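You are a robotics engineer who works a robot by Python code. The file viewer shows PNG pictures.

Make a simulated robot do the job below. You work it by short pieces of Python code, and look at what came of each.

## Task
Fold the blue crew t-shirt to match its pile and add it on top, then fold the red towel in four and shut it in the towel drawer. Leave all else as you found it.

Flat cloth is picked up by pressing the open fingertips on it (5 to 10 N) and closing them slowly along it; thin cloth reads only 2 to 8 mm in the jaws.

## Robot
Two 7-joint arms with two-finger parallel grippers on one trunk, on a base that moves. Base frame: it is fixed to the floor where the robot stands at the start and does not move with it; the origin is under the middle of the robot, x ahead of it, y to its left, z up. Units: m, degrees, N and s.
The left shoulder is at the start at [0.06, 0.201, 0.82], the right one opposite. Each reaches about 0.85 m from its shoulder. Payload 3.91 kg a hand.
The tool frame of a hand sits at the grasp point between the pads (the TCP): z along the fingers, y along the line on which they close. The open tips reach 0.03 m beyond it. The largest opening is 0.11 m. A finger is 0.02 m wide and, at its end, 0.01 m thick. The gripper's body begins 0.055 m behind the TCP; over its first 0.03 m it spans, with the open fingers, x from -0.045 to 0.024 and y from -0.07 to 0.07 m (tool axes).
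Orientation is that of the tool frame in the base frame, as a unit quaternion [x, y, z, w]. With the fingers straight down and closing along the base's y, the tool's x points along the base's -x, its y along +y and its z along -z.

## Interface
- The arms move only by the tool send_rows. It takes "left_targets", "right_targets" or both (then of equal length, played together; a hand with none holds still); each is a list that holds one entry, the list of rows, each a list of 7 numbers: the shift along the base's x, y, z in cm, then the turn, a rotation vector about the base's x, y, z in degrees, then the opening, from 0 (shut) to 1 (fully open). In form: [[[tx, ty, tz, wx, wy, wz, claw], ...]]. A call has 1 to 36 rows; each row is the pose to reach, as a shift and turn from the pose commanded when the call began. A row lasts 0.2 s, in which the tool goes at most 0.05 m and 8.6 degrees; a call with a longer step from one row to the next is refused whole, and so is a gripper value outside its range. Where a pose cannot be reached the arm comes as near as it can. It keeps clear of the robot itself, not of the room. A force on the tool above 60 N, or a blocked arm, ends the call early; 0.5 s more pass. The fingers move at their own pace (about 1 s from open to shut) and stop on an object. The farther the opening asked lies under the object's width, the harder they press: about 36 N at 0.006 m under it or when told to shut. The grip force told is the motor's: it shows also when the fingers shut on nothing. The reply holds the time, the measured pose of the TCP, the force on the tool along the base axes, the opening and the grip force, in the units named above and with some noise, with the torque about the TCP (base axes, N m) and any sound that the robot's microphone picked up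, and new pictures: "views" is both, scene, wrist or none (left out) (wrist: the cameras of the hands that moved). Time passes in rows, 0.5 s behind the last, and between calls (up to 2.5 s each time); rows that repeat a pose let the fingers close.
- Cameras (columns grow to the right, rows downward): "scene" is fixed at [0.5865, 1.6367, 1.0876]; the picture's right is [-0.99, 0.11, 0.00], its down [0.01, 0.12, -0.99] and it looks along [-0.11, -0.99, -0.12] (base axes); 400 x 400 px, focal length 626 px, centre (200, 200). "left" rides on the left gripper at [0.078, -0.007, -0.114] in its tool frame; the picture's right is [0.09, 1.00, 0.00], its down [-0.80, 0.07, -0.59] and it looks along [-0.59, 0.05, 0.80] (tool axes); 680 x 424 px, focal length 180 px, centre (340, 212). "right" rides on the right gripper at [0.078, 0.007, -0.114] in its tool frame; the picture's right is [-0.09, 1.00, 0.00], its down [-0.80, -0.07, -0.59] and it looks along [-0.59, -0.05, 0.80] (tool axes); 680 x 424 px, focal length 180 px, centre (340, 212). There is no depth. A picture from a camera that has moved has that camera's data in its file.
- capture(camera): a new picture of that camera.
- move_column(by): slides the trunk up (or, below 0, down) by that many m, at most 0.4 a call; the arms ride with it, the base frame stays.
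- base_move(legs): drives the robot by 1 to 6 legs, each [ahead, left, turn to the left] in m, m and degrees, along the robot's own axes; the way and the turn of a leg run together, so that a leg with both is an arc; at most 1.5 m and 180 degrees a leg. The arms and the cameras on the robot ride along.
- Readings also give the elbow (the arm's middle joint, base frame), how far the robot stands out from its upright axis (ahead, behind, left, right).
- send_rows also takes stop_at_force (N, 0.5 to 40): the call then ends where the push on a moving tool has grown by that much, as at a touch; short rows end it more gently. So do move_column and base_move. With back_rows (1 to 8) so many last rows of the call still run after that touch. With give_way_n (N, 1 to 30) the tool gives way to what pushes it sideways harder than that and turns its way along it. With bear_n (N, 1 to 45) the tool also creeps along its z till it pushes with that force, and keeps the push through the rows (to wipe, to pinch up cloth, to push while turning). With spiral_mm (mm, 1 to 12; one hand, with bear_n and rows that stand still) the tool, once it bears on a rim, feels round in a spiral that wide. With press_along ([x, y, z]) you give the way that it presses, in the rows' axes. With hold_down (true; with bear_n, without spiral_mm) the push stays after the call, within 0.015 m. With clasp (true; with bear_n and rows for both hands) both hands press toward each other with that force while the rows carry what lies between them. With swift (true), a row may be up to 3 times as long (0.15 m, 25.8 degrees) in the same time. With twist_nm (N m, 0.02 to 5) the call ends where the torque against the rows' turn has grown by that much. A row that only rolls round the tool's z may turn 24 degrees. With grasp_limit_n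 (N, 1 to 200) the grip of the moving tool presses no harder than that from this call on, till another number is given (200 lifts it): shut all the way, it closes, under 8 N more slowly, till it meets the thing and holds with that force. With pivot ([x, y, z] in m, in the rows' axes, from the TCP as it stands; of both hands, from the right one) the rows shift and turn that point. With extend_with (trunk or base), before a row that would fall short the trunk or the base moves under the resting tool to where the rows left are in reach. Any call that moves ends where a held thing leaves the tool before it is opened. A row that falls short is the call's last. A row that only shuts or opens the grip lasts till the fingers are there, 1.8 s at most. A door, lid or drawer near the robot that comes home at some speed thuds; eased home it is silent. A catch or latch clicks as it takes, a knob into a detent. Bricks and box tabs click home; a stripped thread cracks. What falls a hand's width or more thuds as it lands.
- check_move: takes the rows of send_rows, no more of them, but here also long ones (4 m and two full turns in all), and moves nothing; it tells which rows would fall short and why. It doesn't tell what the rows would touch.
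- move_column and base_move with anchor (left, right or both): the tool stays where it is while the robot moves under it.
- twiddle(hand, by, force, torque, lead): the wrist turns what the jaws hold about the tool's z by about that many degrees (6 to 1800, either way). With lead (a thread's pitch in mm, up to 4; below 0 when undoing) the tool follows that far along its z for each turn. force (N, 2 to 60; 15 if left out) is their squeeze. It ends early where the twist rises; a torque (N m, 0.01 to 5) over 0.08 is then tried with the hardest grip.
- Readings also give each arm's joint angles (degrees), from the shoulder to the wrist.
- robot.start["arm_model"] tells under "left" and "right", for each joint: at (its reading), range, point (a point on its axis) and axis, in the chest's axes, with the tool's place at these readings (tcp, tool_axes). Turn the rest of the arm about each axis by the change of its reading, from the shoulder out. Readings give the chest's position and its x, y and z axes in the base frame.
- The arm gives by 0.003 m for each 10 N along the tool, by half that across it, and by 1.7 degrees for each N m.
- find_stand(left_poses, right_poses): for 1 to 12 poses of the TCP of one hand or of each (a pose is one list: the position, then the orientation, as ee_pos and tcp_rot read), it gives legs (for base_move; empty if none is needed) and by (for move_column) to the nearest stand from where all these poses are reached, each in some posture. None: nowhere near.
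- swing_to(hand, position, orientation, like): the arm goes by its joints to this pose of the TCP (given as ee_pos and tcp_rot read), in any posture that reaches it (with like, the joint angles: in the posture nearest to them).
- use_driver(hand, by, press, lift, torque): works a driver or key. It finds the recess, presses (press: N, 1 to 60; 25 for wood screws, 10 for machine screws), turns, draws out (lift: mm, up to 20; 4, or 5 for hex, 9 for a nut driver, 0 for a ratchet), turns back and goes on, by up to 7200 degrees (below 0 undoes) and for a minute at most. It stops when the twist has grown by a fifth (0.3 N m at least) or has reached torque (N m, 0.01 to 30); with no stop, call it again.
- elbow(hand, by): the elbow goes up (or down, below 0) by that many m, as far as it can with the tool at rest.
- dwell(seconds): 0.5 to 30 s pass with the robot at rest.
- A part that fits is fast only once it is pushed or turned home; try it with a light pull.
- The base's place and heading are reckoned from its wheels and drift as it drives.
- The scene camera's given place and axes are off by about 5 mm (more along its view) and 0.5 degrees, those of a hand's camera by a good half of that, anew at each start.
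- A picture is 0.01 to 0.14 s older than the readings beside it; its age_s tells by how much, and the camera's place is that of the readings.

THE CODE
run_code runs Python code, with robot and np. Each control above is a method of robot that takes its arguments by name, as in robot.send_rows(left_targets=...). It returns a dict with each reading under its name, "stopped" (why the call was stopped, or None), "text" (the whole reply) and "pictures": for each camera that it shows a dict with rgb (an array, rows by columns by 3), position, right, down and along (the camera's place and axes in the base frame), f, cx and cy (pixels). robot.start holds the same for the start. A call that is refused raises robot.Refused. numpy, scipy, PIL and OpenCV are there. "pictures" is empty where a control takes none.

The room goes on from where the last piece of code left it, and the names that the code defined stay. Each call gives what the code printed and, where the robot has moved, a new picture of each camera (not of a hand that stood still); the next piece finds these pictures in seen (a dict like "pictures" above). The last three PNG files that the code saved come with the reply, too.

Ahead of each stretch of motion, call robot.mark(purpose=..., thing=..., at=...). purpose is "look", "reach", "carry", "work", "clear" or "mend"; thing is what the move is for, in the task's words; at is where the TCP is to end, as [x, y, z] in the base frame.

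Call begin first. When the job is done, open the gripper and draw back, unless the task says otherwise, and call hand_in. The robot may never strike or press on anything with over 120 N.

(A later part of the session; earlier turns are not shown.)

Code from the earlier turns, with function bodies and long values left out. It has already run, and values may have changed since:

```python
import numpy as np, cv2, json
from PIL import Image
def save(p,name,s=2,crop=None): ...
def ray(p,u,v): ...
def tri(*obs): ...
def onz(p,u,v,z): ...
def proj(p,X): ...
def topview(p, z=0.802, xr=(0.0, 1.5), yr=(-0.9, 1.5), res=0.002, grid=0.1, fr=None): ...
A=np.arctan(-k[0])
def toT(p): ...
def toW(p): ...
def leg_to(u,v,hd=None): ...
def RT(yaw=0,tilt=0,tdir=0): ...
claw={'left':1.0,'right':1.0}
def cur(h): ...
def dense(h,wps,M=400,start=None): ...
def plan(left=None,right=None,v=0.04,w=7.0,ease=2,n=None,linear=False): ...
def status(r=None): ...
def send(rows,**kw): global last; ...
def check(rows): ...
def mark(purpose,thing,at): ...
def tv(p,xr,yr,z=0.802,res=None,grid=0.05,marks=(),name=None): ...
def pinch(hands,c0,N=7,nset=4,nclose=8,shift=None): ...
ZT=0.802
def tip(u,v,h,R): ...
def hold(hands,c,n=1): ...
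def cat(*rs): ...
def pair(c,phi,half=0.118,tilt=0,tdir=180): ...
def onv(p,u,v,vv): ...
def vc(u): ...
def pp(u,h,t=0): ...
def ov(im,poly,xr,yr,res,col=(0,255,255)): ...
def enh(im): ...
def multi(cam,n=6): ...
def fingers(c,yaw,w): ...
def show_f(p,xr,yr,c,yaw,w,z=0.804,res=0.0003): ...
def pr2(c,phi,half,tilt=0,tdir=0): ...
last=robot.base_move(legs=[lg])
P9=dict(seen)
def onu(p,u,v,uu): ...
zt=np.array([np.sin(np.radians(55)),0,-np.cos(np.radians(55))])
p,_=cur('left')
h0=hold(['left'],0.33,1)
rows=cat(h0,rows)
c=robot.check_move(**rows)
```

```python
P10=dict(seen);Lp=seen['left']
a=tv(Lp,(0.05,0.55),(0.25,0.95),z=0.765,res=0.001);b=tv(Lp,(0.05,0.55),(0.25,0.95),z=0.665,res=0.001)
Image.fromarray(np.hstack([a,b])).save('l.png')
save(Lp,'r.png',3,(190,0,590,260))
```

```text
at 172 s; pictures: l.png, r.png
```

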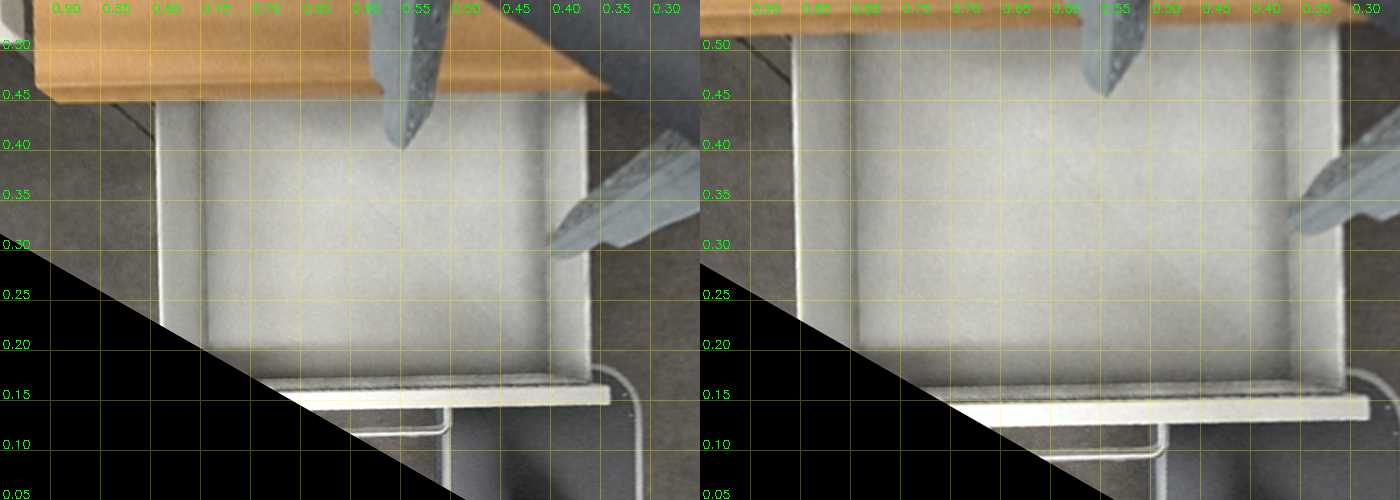

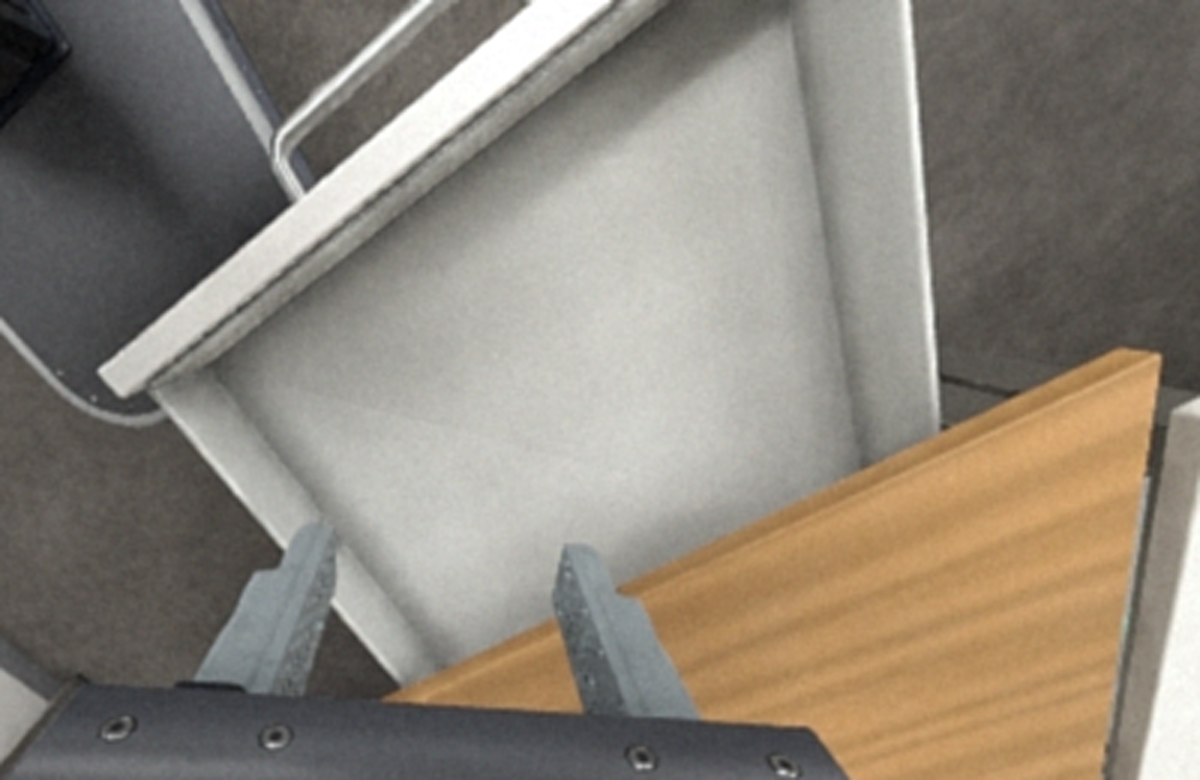

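```python
lg=leg_to(0.32,0.205,np.degrees(A)+33);print(lg)
mark('reach','red towel',[0.75,0.39,1.0])
last=robot.base_move(legs=[lg]);status()
rows=plan(right=[([0.875,0.485,0.96],RT(180),.6)],v=0.035)
c=robot.check_move(**rows);print(c['text'])
if 'every row' in c['text'] and last['stopped'] is None:
    mark('reach','red towel',[0.875,0.485,0.96])
    send(rows);status()
```

```text
[0.3842100860218573, -0.10783099471444028, 32.96437649378044]
left T [0.4365 0.6609 1.0209] x [-1.    0.04  0.02] z [-0.02  0.   -1.  ] F [0.1 0.1 0. ] w 0.0659 g 0.0 q [-47.4, 68.2, -107.1, 120.6, -122.8, -72.6, 68.5] elb [0.54 0.38 1.32]
right T [0.7549 0.372  1.0012] x [ 0.53 -0.85 -0.  ] z [-0.  0. -1.] F [ 0.2  0.6 -0.4] w 0.0492 g 0.1 q [-28.7, 36.9, -14.1, 100.6, -13.7, 50.2, -62.9] elb [0.63 0.17 1.41]
base [0.325 0.209] 32.4 chest z 1.1197 stopped None
every row is in reach
left T [0.438  0.662  1.0201] x [-1.    0.04  0.02] z [-0.02  0.   -1.  ] F [0.2 0.  0.1] w 0.0659 g 0.1 q [-47.3, 68.2, -107.0, 120.5, -122.7, -72.6, 68.6] elb [0.54 0.38 1.32]
right T [0.8764 0.4859 0.9598] x [ 1. -0. -0.] z [-0. -0. -1.] F [0.3 0.2 0. ] w 0.0659 g 0.0 q [-13.6, 63.5, 2.3, 56.2, -23.4, 67.6, -122.2] elb [0.72 0.24 1.29]
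base [0.324 0.209] 32.4 chest z 1.1197 stopped None
  > right joints allow a turn about the tool's z of: [210.0, -60.0]
at 178 s; pictures: scene, right, left
```

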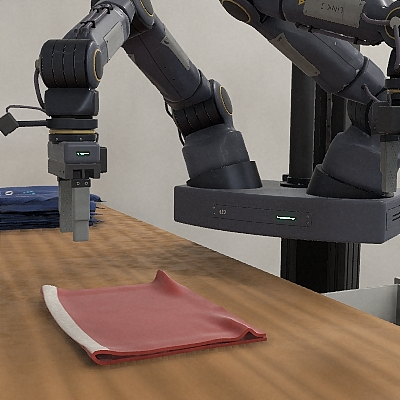

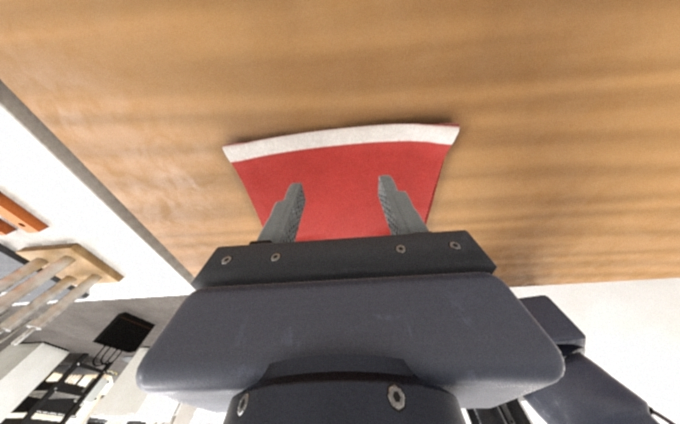

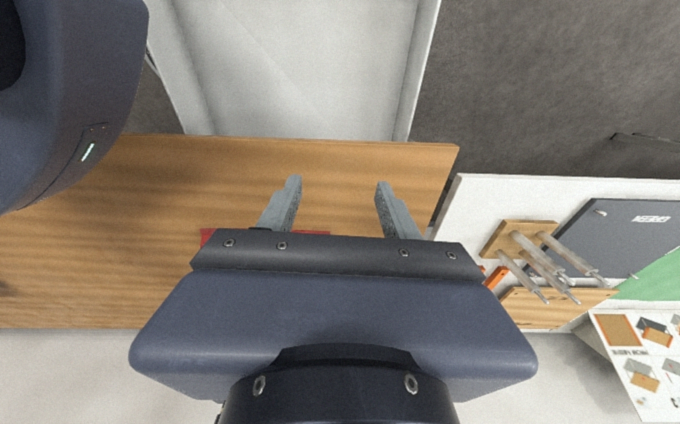

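```python
mark('reach','red towel',[0.675,0.49,0.97])
try:
    last=robot.swing_to(hand='left',position=[float(x) for x in toW([0.675,0.49,0.97])],orientation=[float(x) for x in RT(0).as_quat()],like=[-25,35,5,105,-25,45,-5]);status()
except robot.Refused as e: print('refused',e)
```

```text
left T [0.6756 0.4898 0.9702] x [-1.  0.  0.] z [ 0.  0. -1.] F [0.2 0.2 0. ] w 0.0659 g 0.1 q [-24.7, 42.9, -2.3, 99.6, -23.1, 47.8, 7.2] elb [0.44 0.52 1.39]
right T [0.8764 0.4857 0.959 ] x [ 1. -0. -0.] z [-0. -0. -1.] F [ 0.3  0.5 -0.5] w 0.0659 g 0.0 q [-13.6, 63.5, 2.3, 56.3, -23.4, 67.4, -122.1] elb [0.72 0.24 1.29]
base [0.324 0.209] 32.4 chest z 1.12 stopped None
at 182 s; pictures: scene, left
```

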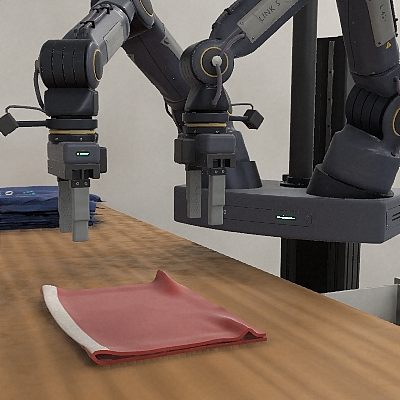

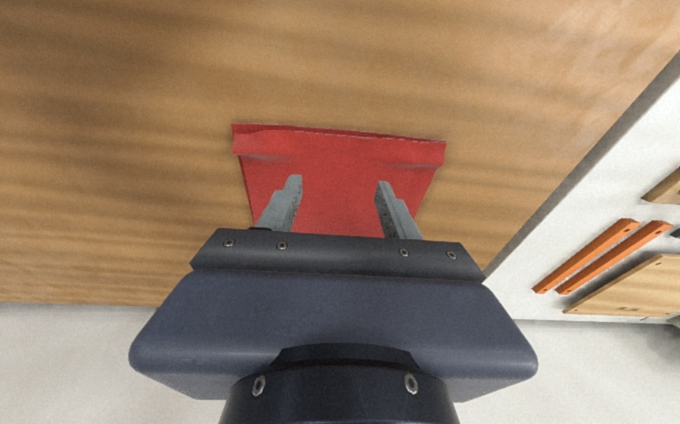

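```python
P11=dict(seen)
Rp=robot.capture(camera='right')['pictures']['right']
a=tv(seen['left'],(0.58,0.98),(0.28,0.70),z=0.807,res=0.0006);b=tv(Rp,(0.58,0.98),(0.28,0.70),z=0.809,res=0.0006)
Image.fromarray(enh(np.hstack([a,b]))).save('l.png')
```

```text
at 182 s; pictures: l.png
```

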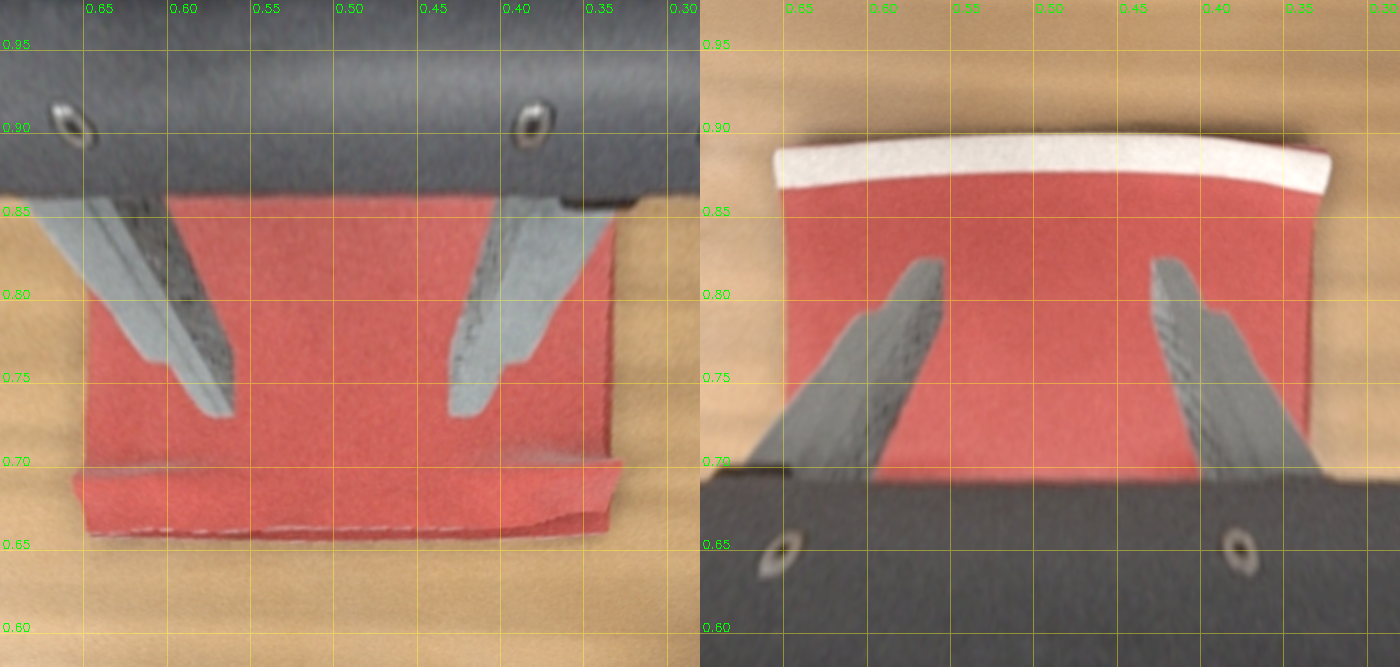

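```python
mark('reach','red towel',[0.68,0.4915,0.838])
send(plan(left=[([0.68,0.4915,0.841],RT(0),.62)],right=[([0.878,0.490,0.841],RT(180),.62)],v=0.03));status()
mark('work','red towel',[0.68,0.4915,0.837])
pinch(['left','right'],0.62,N=8,nset=3,nclose=9);status()
```

```text
left T [0.6793 0.4917 0.8409] x [-1.   -0.01  0.  ] z [-0. -0. -1.] F [0.2 0.2 0.3] w 0.0666 g 0.1 q [-22.0, 60.4, -6.5, 97.9, -26.5, 31.1, 10.1] elb [0.52 0.52 1.32]
right T [0.8779 0.4895 0.8408] x [ 1. -0.  0.] z [ 0. -0. -1.] F [ 0.1  0.9 -0.1] w 0.0677 g 0.2 q [-10.3, 75.6, 1.2, 54.2, -25.5, 56.5, -121.4] elb [0.74 0.27 1.22]
base [0.324 0.209] 32.4 chest z 1.12 stopped None
  > left joints allow a turn about the tool's z of: [210.0, -230.0]
  > right joints allow a turn about the tool's z of: [330.0, -60.0]
left T [0.6801 0.491  0.8372] x [-1. -0. -0.] z [ 0. -0. -1.] F [-0.  -0.1  7.9] w 0.0122 g 32.2 q [-21.8, 61.1, -6.6, 97.6, -26.7, 30.5, 10.0] elb [0.52 0.52 1.31]
right T [0.8777 0.4904 0.8362] x [ 1.   -0.    0.01] z [ 0.01  0.01 -1.  ] F [0.3 0.1 7.2] w 0.0085 g 34.5 q [-10.1, 76.2, 1.2, 54.1, -25.6, 55.6, -121.2] elb [0.74 0.27 1.22]
base [0.324 0.209] 32.3 chest z 1.12 stopped None
  > left_mean force: [-0.1, 0.26, 7.34]
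  > right_mean force: [-0.24, 0.17, 7.19]
  > left joints allow a turn about the tool's z of: [210.0, -230.0]
  > right joints allow a turn about the tool's z of: [330.0, -60.0]
at 190 s; pictures: scene, right, left
```

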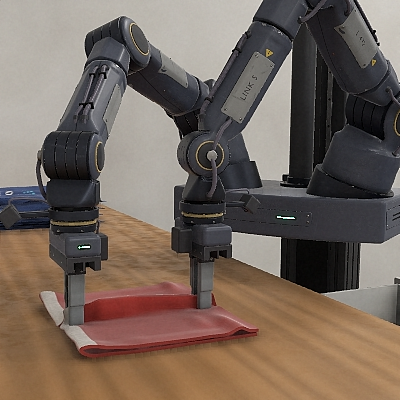

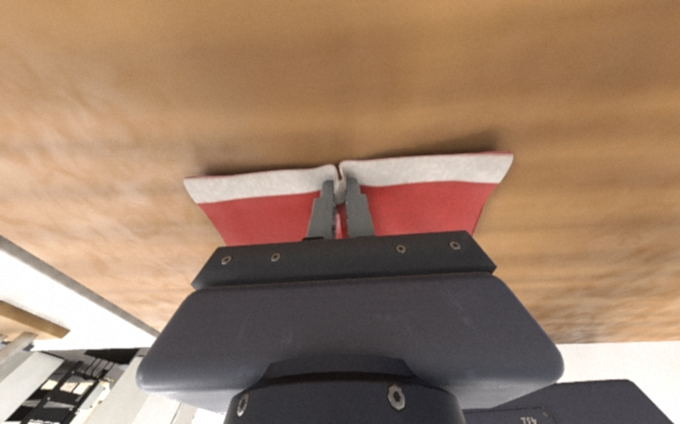

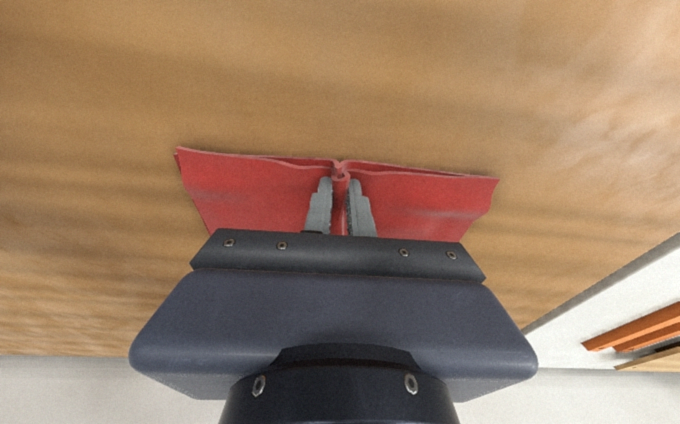

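```python
W=[pr2((0.779,0.491,0.08),0,0.0995),pr2((0.775,0.489,0.16),-6,0.10),pr2((0.76,0.48,0.195),-30,0.10),pr2((0.75,0.475,0.20),-57.6,0.10)]
rows=plan(left=[w[0] for w in W],right=[w[1] for w in W],v=0.025,w=6)
c=robot.check_move(**rows);print(len(rows['left_targets'][0]),c['text'])
if 'every row' in c['text']:
    mark('work','red towel',W[-1][0][0])
    send(rows);status()
```

```text
17 every row is in reach
left T [0.6956 0.5599 1.0294] x [-0.54  0.84  0.01] z [ 0.    0.01 -1.  ] F [ 0.2 -0.3 -0.3] w 0.0115 g 29.8 q [-10.2, 39.9, 11.1, 88.0, -30.0, 62.9, -54.9] elb [0.42 0.57 1.38]
right T [0.8032 0.3905 1.0277] x [ 0.54 -0.84 -0.  ] z [-0.01  0.   -1.  ] F [ 0.4  0.4 -0.5] w 0.0085 g 34.2 q [-21.9, 39.2, -8.5, 88.3, -15.9, 59.3, -66.0] elb [0.66 0.16 1.39]
base [0.324 0.209] 32.4 chest z 1.12 stopped None
  > left joints allow a turn about the tool's z of: [130.0, -290.0]
  > right joints allow a turn about the tool's z of: [290.0, -120.0]
at 194 s; pictures: scene, right, left
```

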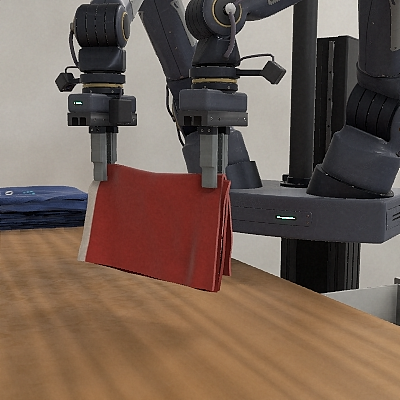

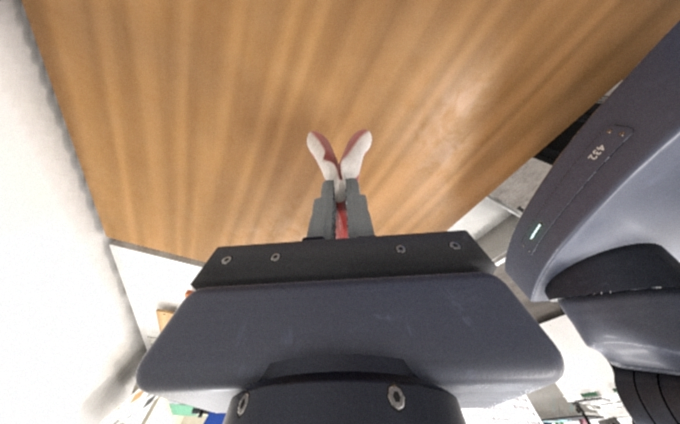

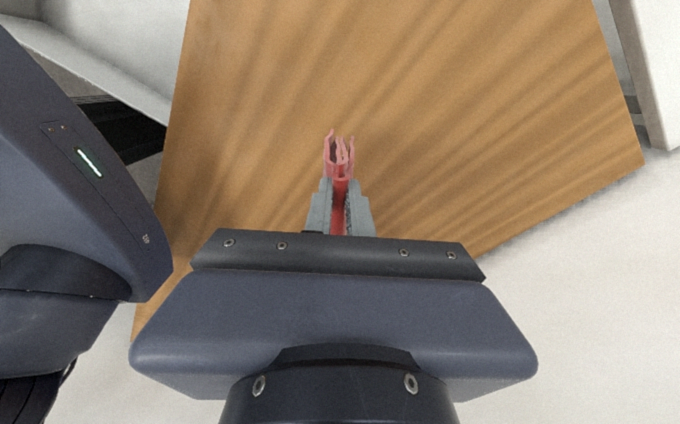

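```python
lg=leg_to(-0.18,0.49,np.degrees(A)+4);print(lg)
mark('carry','red towel',[0.315,0.625,1.03])
last=robot.base_move(legs=[lg]);status()
```

```text
[-0.39539130347834744, 0.42875423386846295, -28.435623506219553]
left T [0.3093 0.6303 1.0285] x [-0.09  1.    0.  ] z [ 0.    0.01 -1.  ] F [ 0.1 -0.3 -0.6] w 0.0115 g 30.2 q [-10.2, 40.0, 11.1, 87.8, -30.0, 62.9, -54.9] elb [0.06 0.77 1.38]
right T [0.3286 0.4302 1.0272] x [ 0.1  -0.99 -0.01] z [-0.01  0.01 -1.  ] F [ 0.   0.9 -0.6] w 0.0081 g 33.2 q [-21.7, 39.3, -8.4, 88.1, -15.9, 59.4, -66.2] elb [0.09 0.3  1.39]
base [-0.184  0.486] 5.3 chest z 1.12 stopped None
at 197 s; pictures: scene, right, left
```

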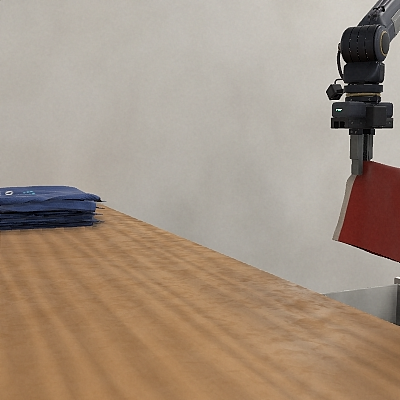

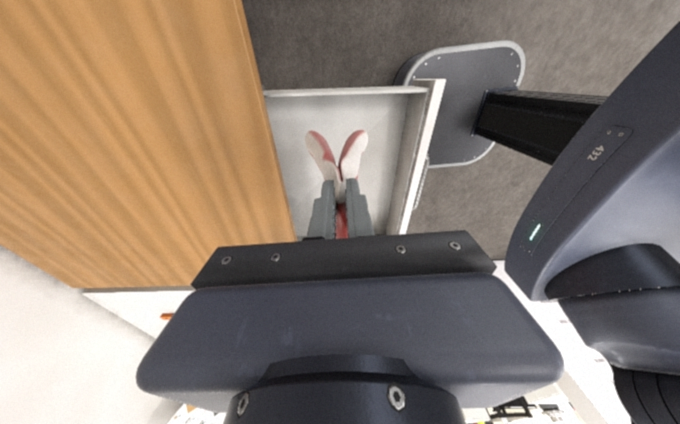

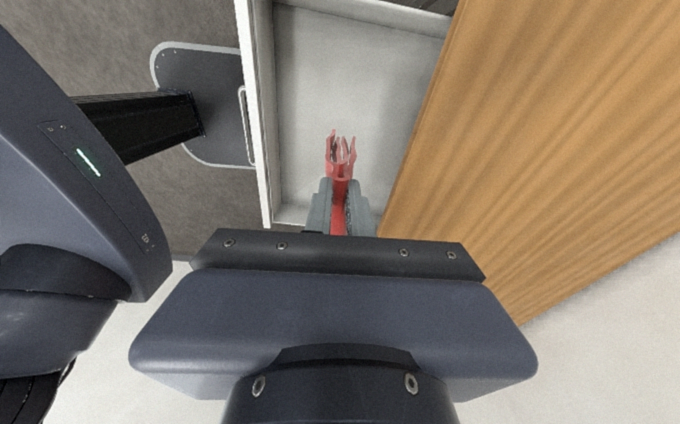

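```python
P12=dict(seen)
xr,yr=(0.05,0.55),(0.25,0.95)
r1=np.hstack([tv(seen[h],xr,yr,z=0.765,res=0.001) for h in ('left','right')])
r2=np.hstack([tv(seen[h],xr,yr,z=0.66,res=0.001) for h in ('left','right')])
Image.fromarray(np.vstack([r1,r2])).save('l.png')
save(seen['left'],'s.png',3,(180,0,520,250));save(seen['right'],'r.png',3,(180,0,520,250))
```

```text
at 197 s; pictures: l.png, s.png, r.png
```

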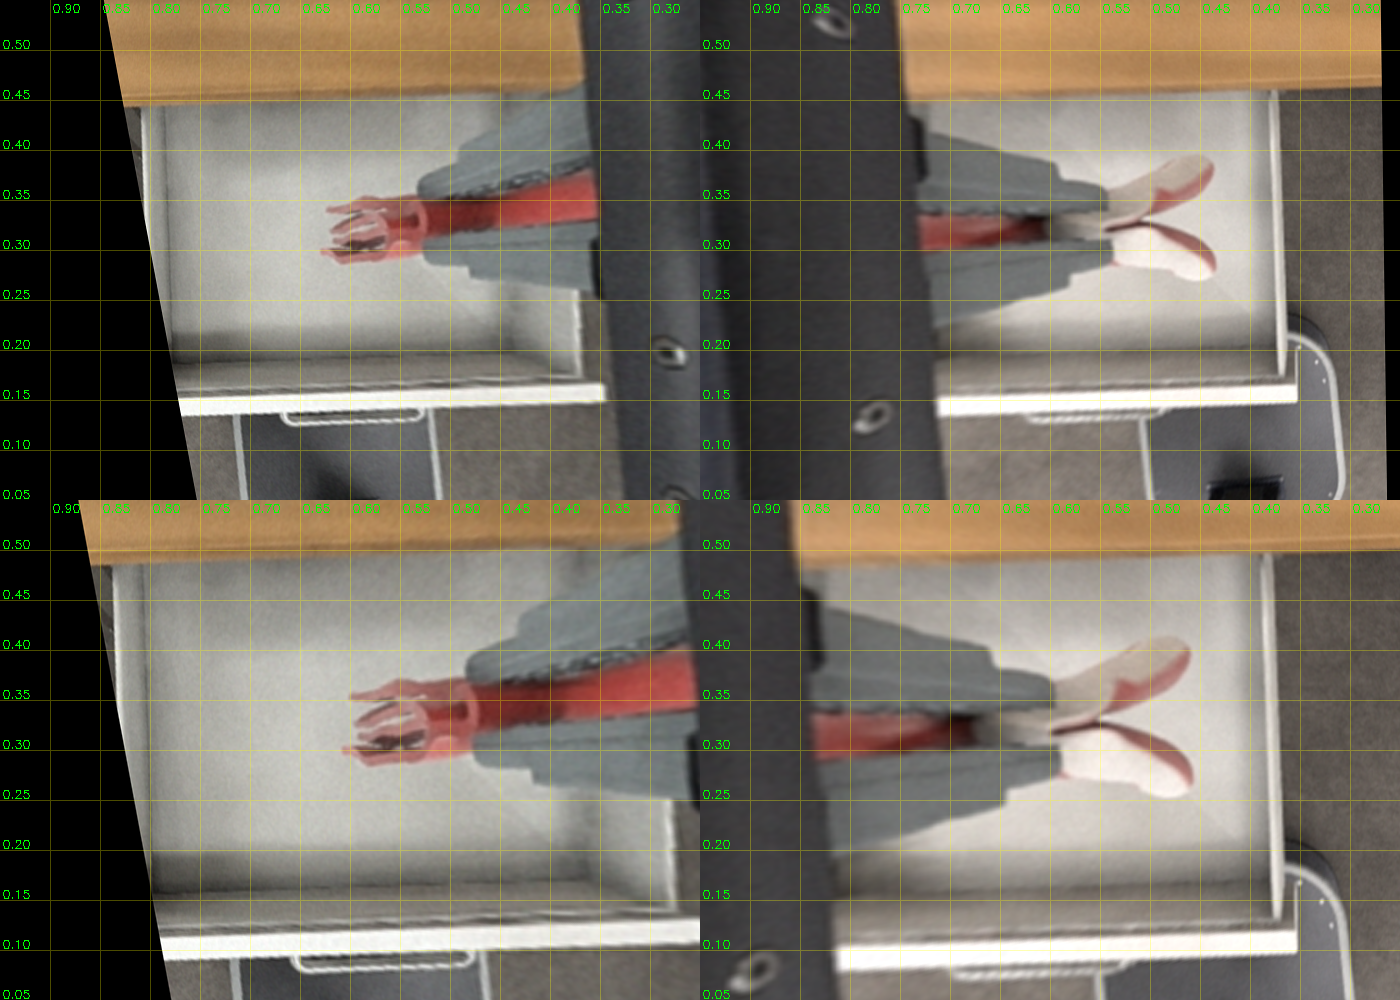

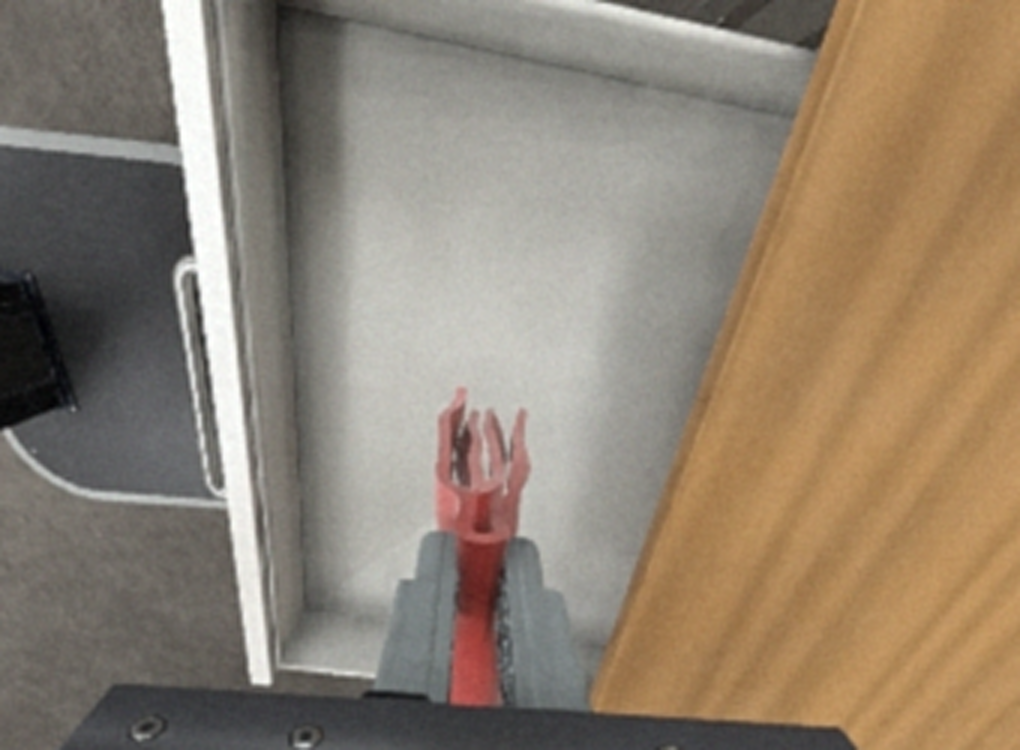

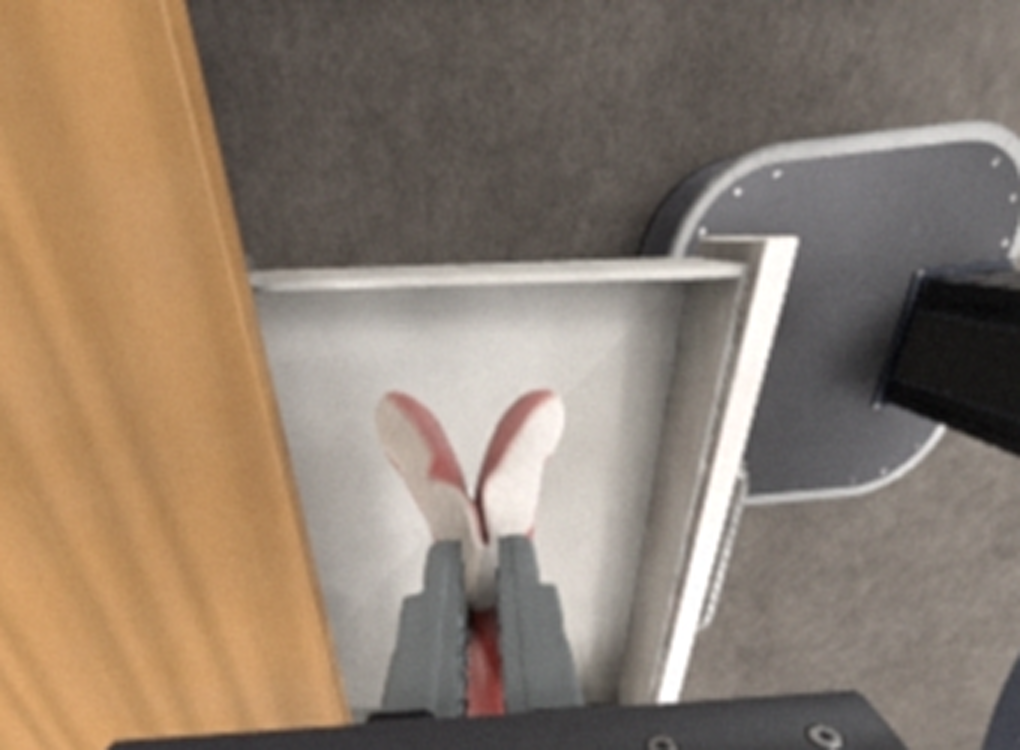

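```python
Lp,Rp=P12['left'],P12['right']
for n,a,b in [('floor corner R',(180+303/3,611/3),(180+686/3,282/3)),('panel top outer R',(180+251/3,684/3),(180+797/3,238/3)),('rim corner R',(180+279/3,667/3),(180+742/3,268/3))]:
    x,e=tri((Lp,*a),(Rp,*b));print(n,toT(x).round(3),e)
x,e=tri((Rp,180+390/3,392/3),(seen['scene'],333,239));print('towel low corner',toT(x).round(3),e)
print('table edge',[toT(onz(Lp,*q,0.80)).round(3) for q in ((180+858/3,2/3),(180+612/3,690/3))],[toT(onz(Rp,*q,0.80)).round(3) for q in ((180+168/3,2/3),(180+330/3,700/3))])
```

```text
floor corner R [0.178 0.379 0.686] [0.0025, 0.0025]
panel top outer R [0.152 0.353 0.773] [0.0007, 0.0007]
rim corner R [0.174 0.368 0.762] [0.0006, 0.0006]
towel low corner [0.371 0.411 0.871] [0.0022, 0.0022]
table edge [array([0.438, 0.817, 0.8  ]), array([0.461, 0.426, 0.8  ])] [array([0.459, 0.277, 0.8  ]), array([0.453, 0.677, 0.8  ])]
at 197 s; pictures: none, as the robot has not moved
```

```python
def pd(u,z,t): return pr2((u,0.586+(u-0.16)*0.033,z-ZT),-88.1,0.1005,t,1.9)
W=[pd(0.335,0.945,14),pd(0.352,0.86,28),pd(0.385,0.810,30),pd(0.385,0.793,30),pd(0.35,0.778,26),pd(0.30,0.744,18),pd(0.25,0.713,9)]
rows=plan(left=[w[0] for w in W],right=[w[1] for w in W],v=0.018,w=5)
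c=robot.check_move(**rows);print(len(rows['left_targets'][0]),c['text'])
if 'every row' in c['text']:
    mark('carry','red towel',W[-1][0][0])
    send(rows);status()
```

```text
25 every row is in reach
left T [0.2417 0.6899 0.7434] x [-0.03  1.   -0.  ] z [ 0.15  0.   -0.99] F [ 0.1 -0.4  0. ] w 0.0115 g 29.4 q [-15.8, 70.6, -23.2, 105.7, -58.3, -1.8, -28.0] elb [0.16 0.68 1.26]
right T [0.2477 0.4887 0.7429] x [ 0.03 -1.    0.  ] z [ 0.16  0.   -0.99] F [ 0.4  0.2 -0.5] w 0.0081 g 32.3 q [-33.8, 77.6, -20.8, 101.3, -30.6, 4.4, -28.3] elb [0.15 0.47 1.25]
base [-0.184  0.486] 5.3 chest z 1.1205 stopped None
  > left joints allow a turn about the tool's z of: [80.0, -360.0]
  > right joints allow a turn about the tool's z of: [300.0, -180.0]
at 205 s; pictures: scene, right, left
```

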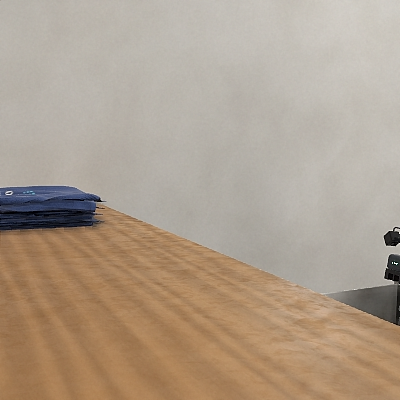

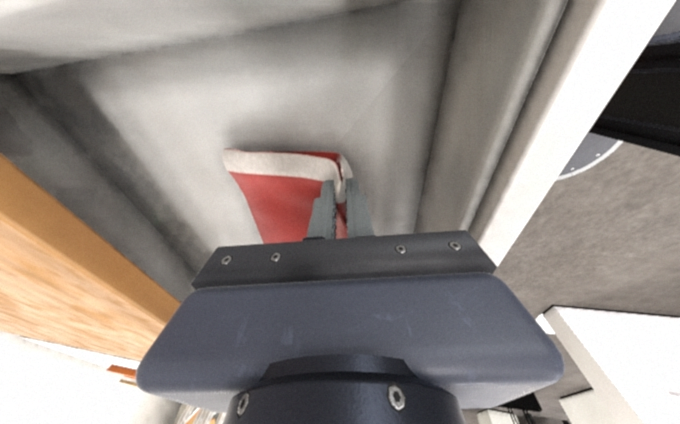

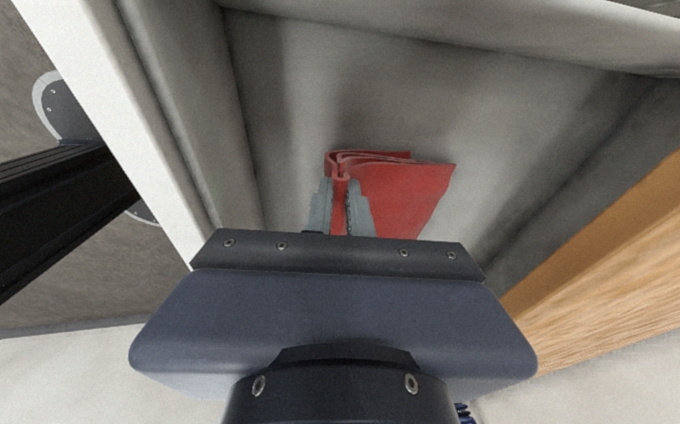

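```python
P13=dict(seen)
save(enh(seen['left']['rgb']),'s.png',7,(290,130,480,245));save(enh(seen['right']['rgb']),'r.png',7,(205,130,395,245))
Lp,Rp=seen['left'],seen['right']
print('L lower',toT(onz(Lp,410,152,0.682)).round(3),'L upper',toT(onz(Lp,456,164,0.684)).round(3),'R upper',toT(onz(Rp,223,152,0.69)).round(3))
print('floor corner L',toT(onz(Lp,222,6,0.678)).round(3),'back corner',toT(onz(Lp,657,77,0.678)).round(3),toT(onz(Rp,15,74,0.678)).round(3))
```

```text
L lower [0.321 0.717 0.682] L upper [0.38  0.708 0.684] R upper [0.377 0.465 0.69 ]
floor corner L [0.164 0.795 0.678] back corner [0.563 0.808 0.678] [0.588 0.388 0.678]
at 205 s; pictures: s.png, r.png
```

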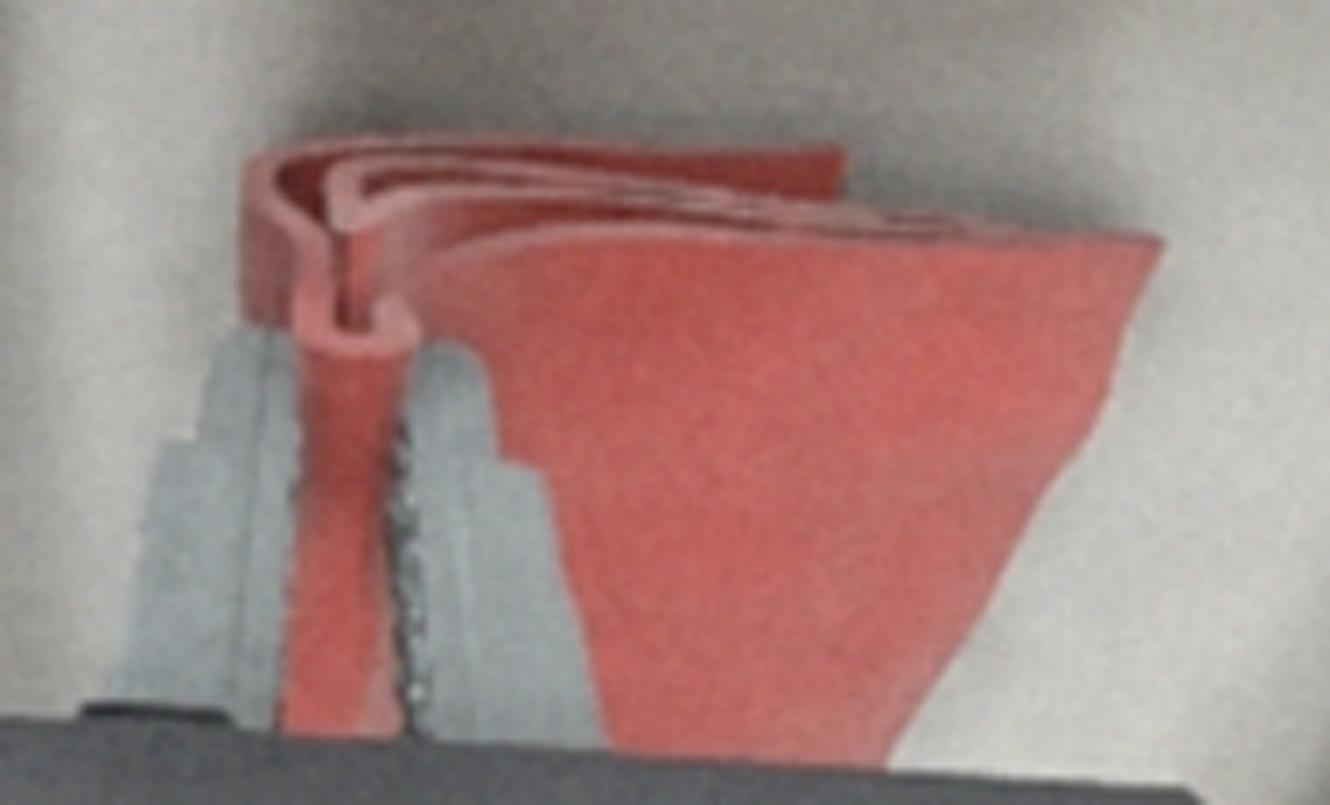

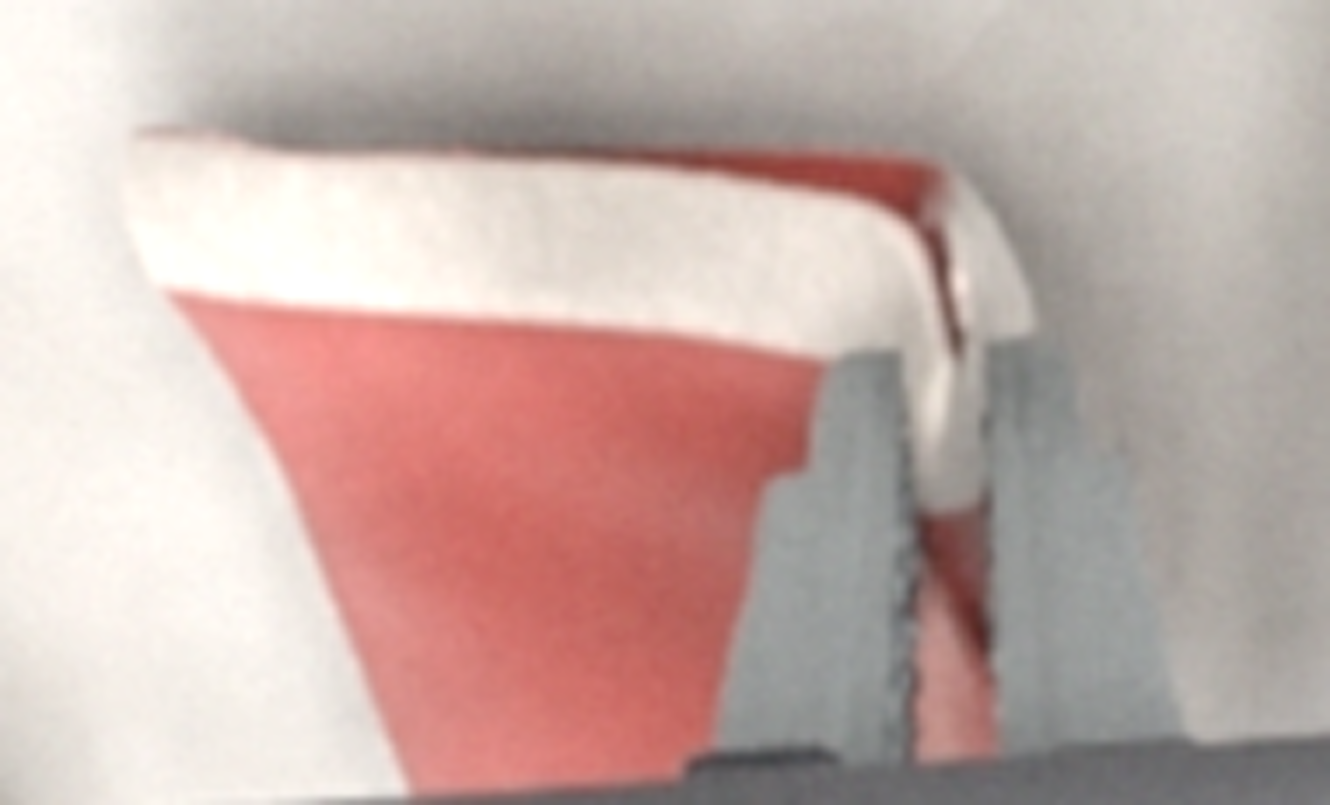

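```python
W=[pd(0.275,0.75,15),pd(0.325,0.80,28),pd(0.375,0.815,37),pd(0.422,0.808,42),pd(0.42,0.788,42),pd(0.39,0.75,42),pd(0.358,0.72,41),pd(0.327,0.70,40)]
rows=plan(left=[w[0] for w in W],right=[w[1] for w in W],v=0.016,w=5)
c=robot.check_move(**rows);print(len(rows['left_targets'][0]),c['text'])
if 'every row' in c['text']:
    mark('mend','red towel',W[-1][0][0])
    send(rows);status()
```

```text
25 every row is in reach
left T [0.3037 0.6912 0.722 ] x [-0.03  1.    0.  ] z [ 0.64  0.02 -0.76] F [-0.  -0.4  0.5] w 0.0089 g 19.9 q [-3.7, 78.8, -12.9, 105.2, 5.8, -43.8, -100.9] elb [0.19 0.73 1.19]
right T [0.3108 0.4908 0.7228] x [ 0.04 -1.   -0.  ] z [ 0.65  0.03 -0.76] F [ 0.6  0.1 -0.3] w 0.0078 g 31.9 q [-61.1, 107.3, -47.6, 100.3, -0.7, -25.3, -18.2] elb [0.02 0.6  1.12]
base [-0.184  0.486] 5.3 chest z 1.1197 stopped None
  > left joints allow a turn about the tool's z of: [0.0, -360.0]
  > right joints allow a turn about the tool's z of: [350.0, 0.0]
at 212 s; pictures: scene, right, left
```

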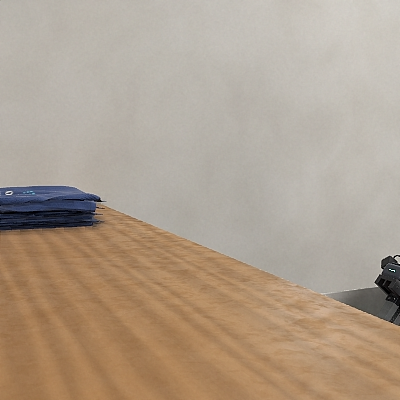

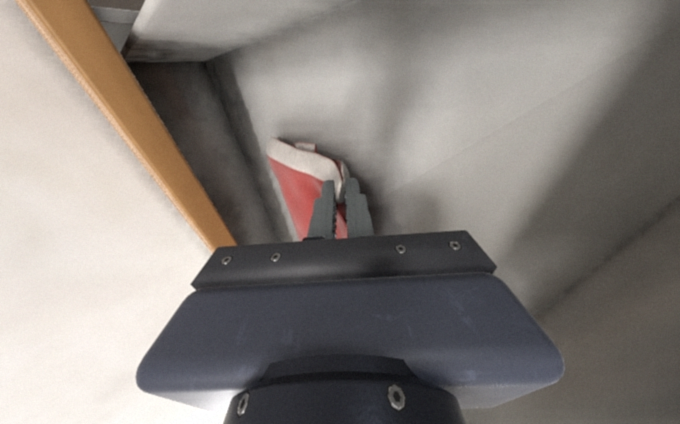

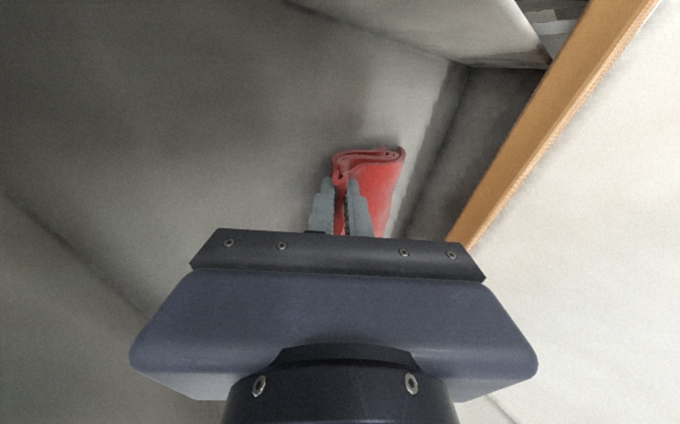

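```python
P14=dict(seen)
save(enh(seen['left']['rgb']),'s.png',7,(290,110,480,245));save(enh(seen['right']['rgb']),'r.png',7,(205,110,395,245))
xr,yr=(0.25,0.52),(0.42,0.76)
Image.fromarray(enh(np.hstack([tv(seen[h],xr,yr,z=0.684,res=0.0005,grid=0.02) for h in ('left','right')]))).save('l.png')
```

```text
at 212 s; pictures: s.png, r.png, l.png
```

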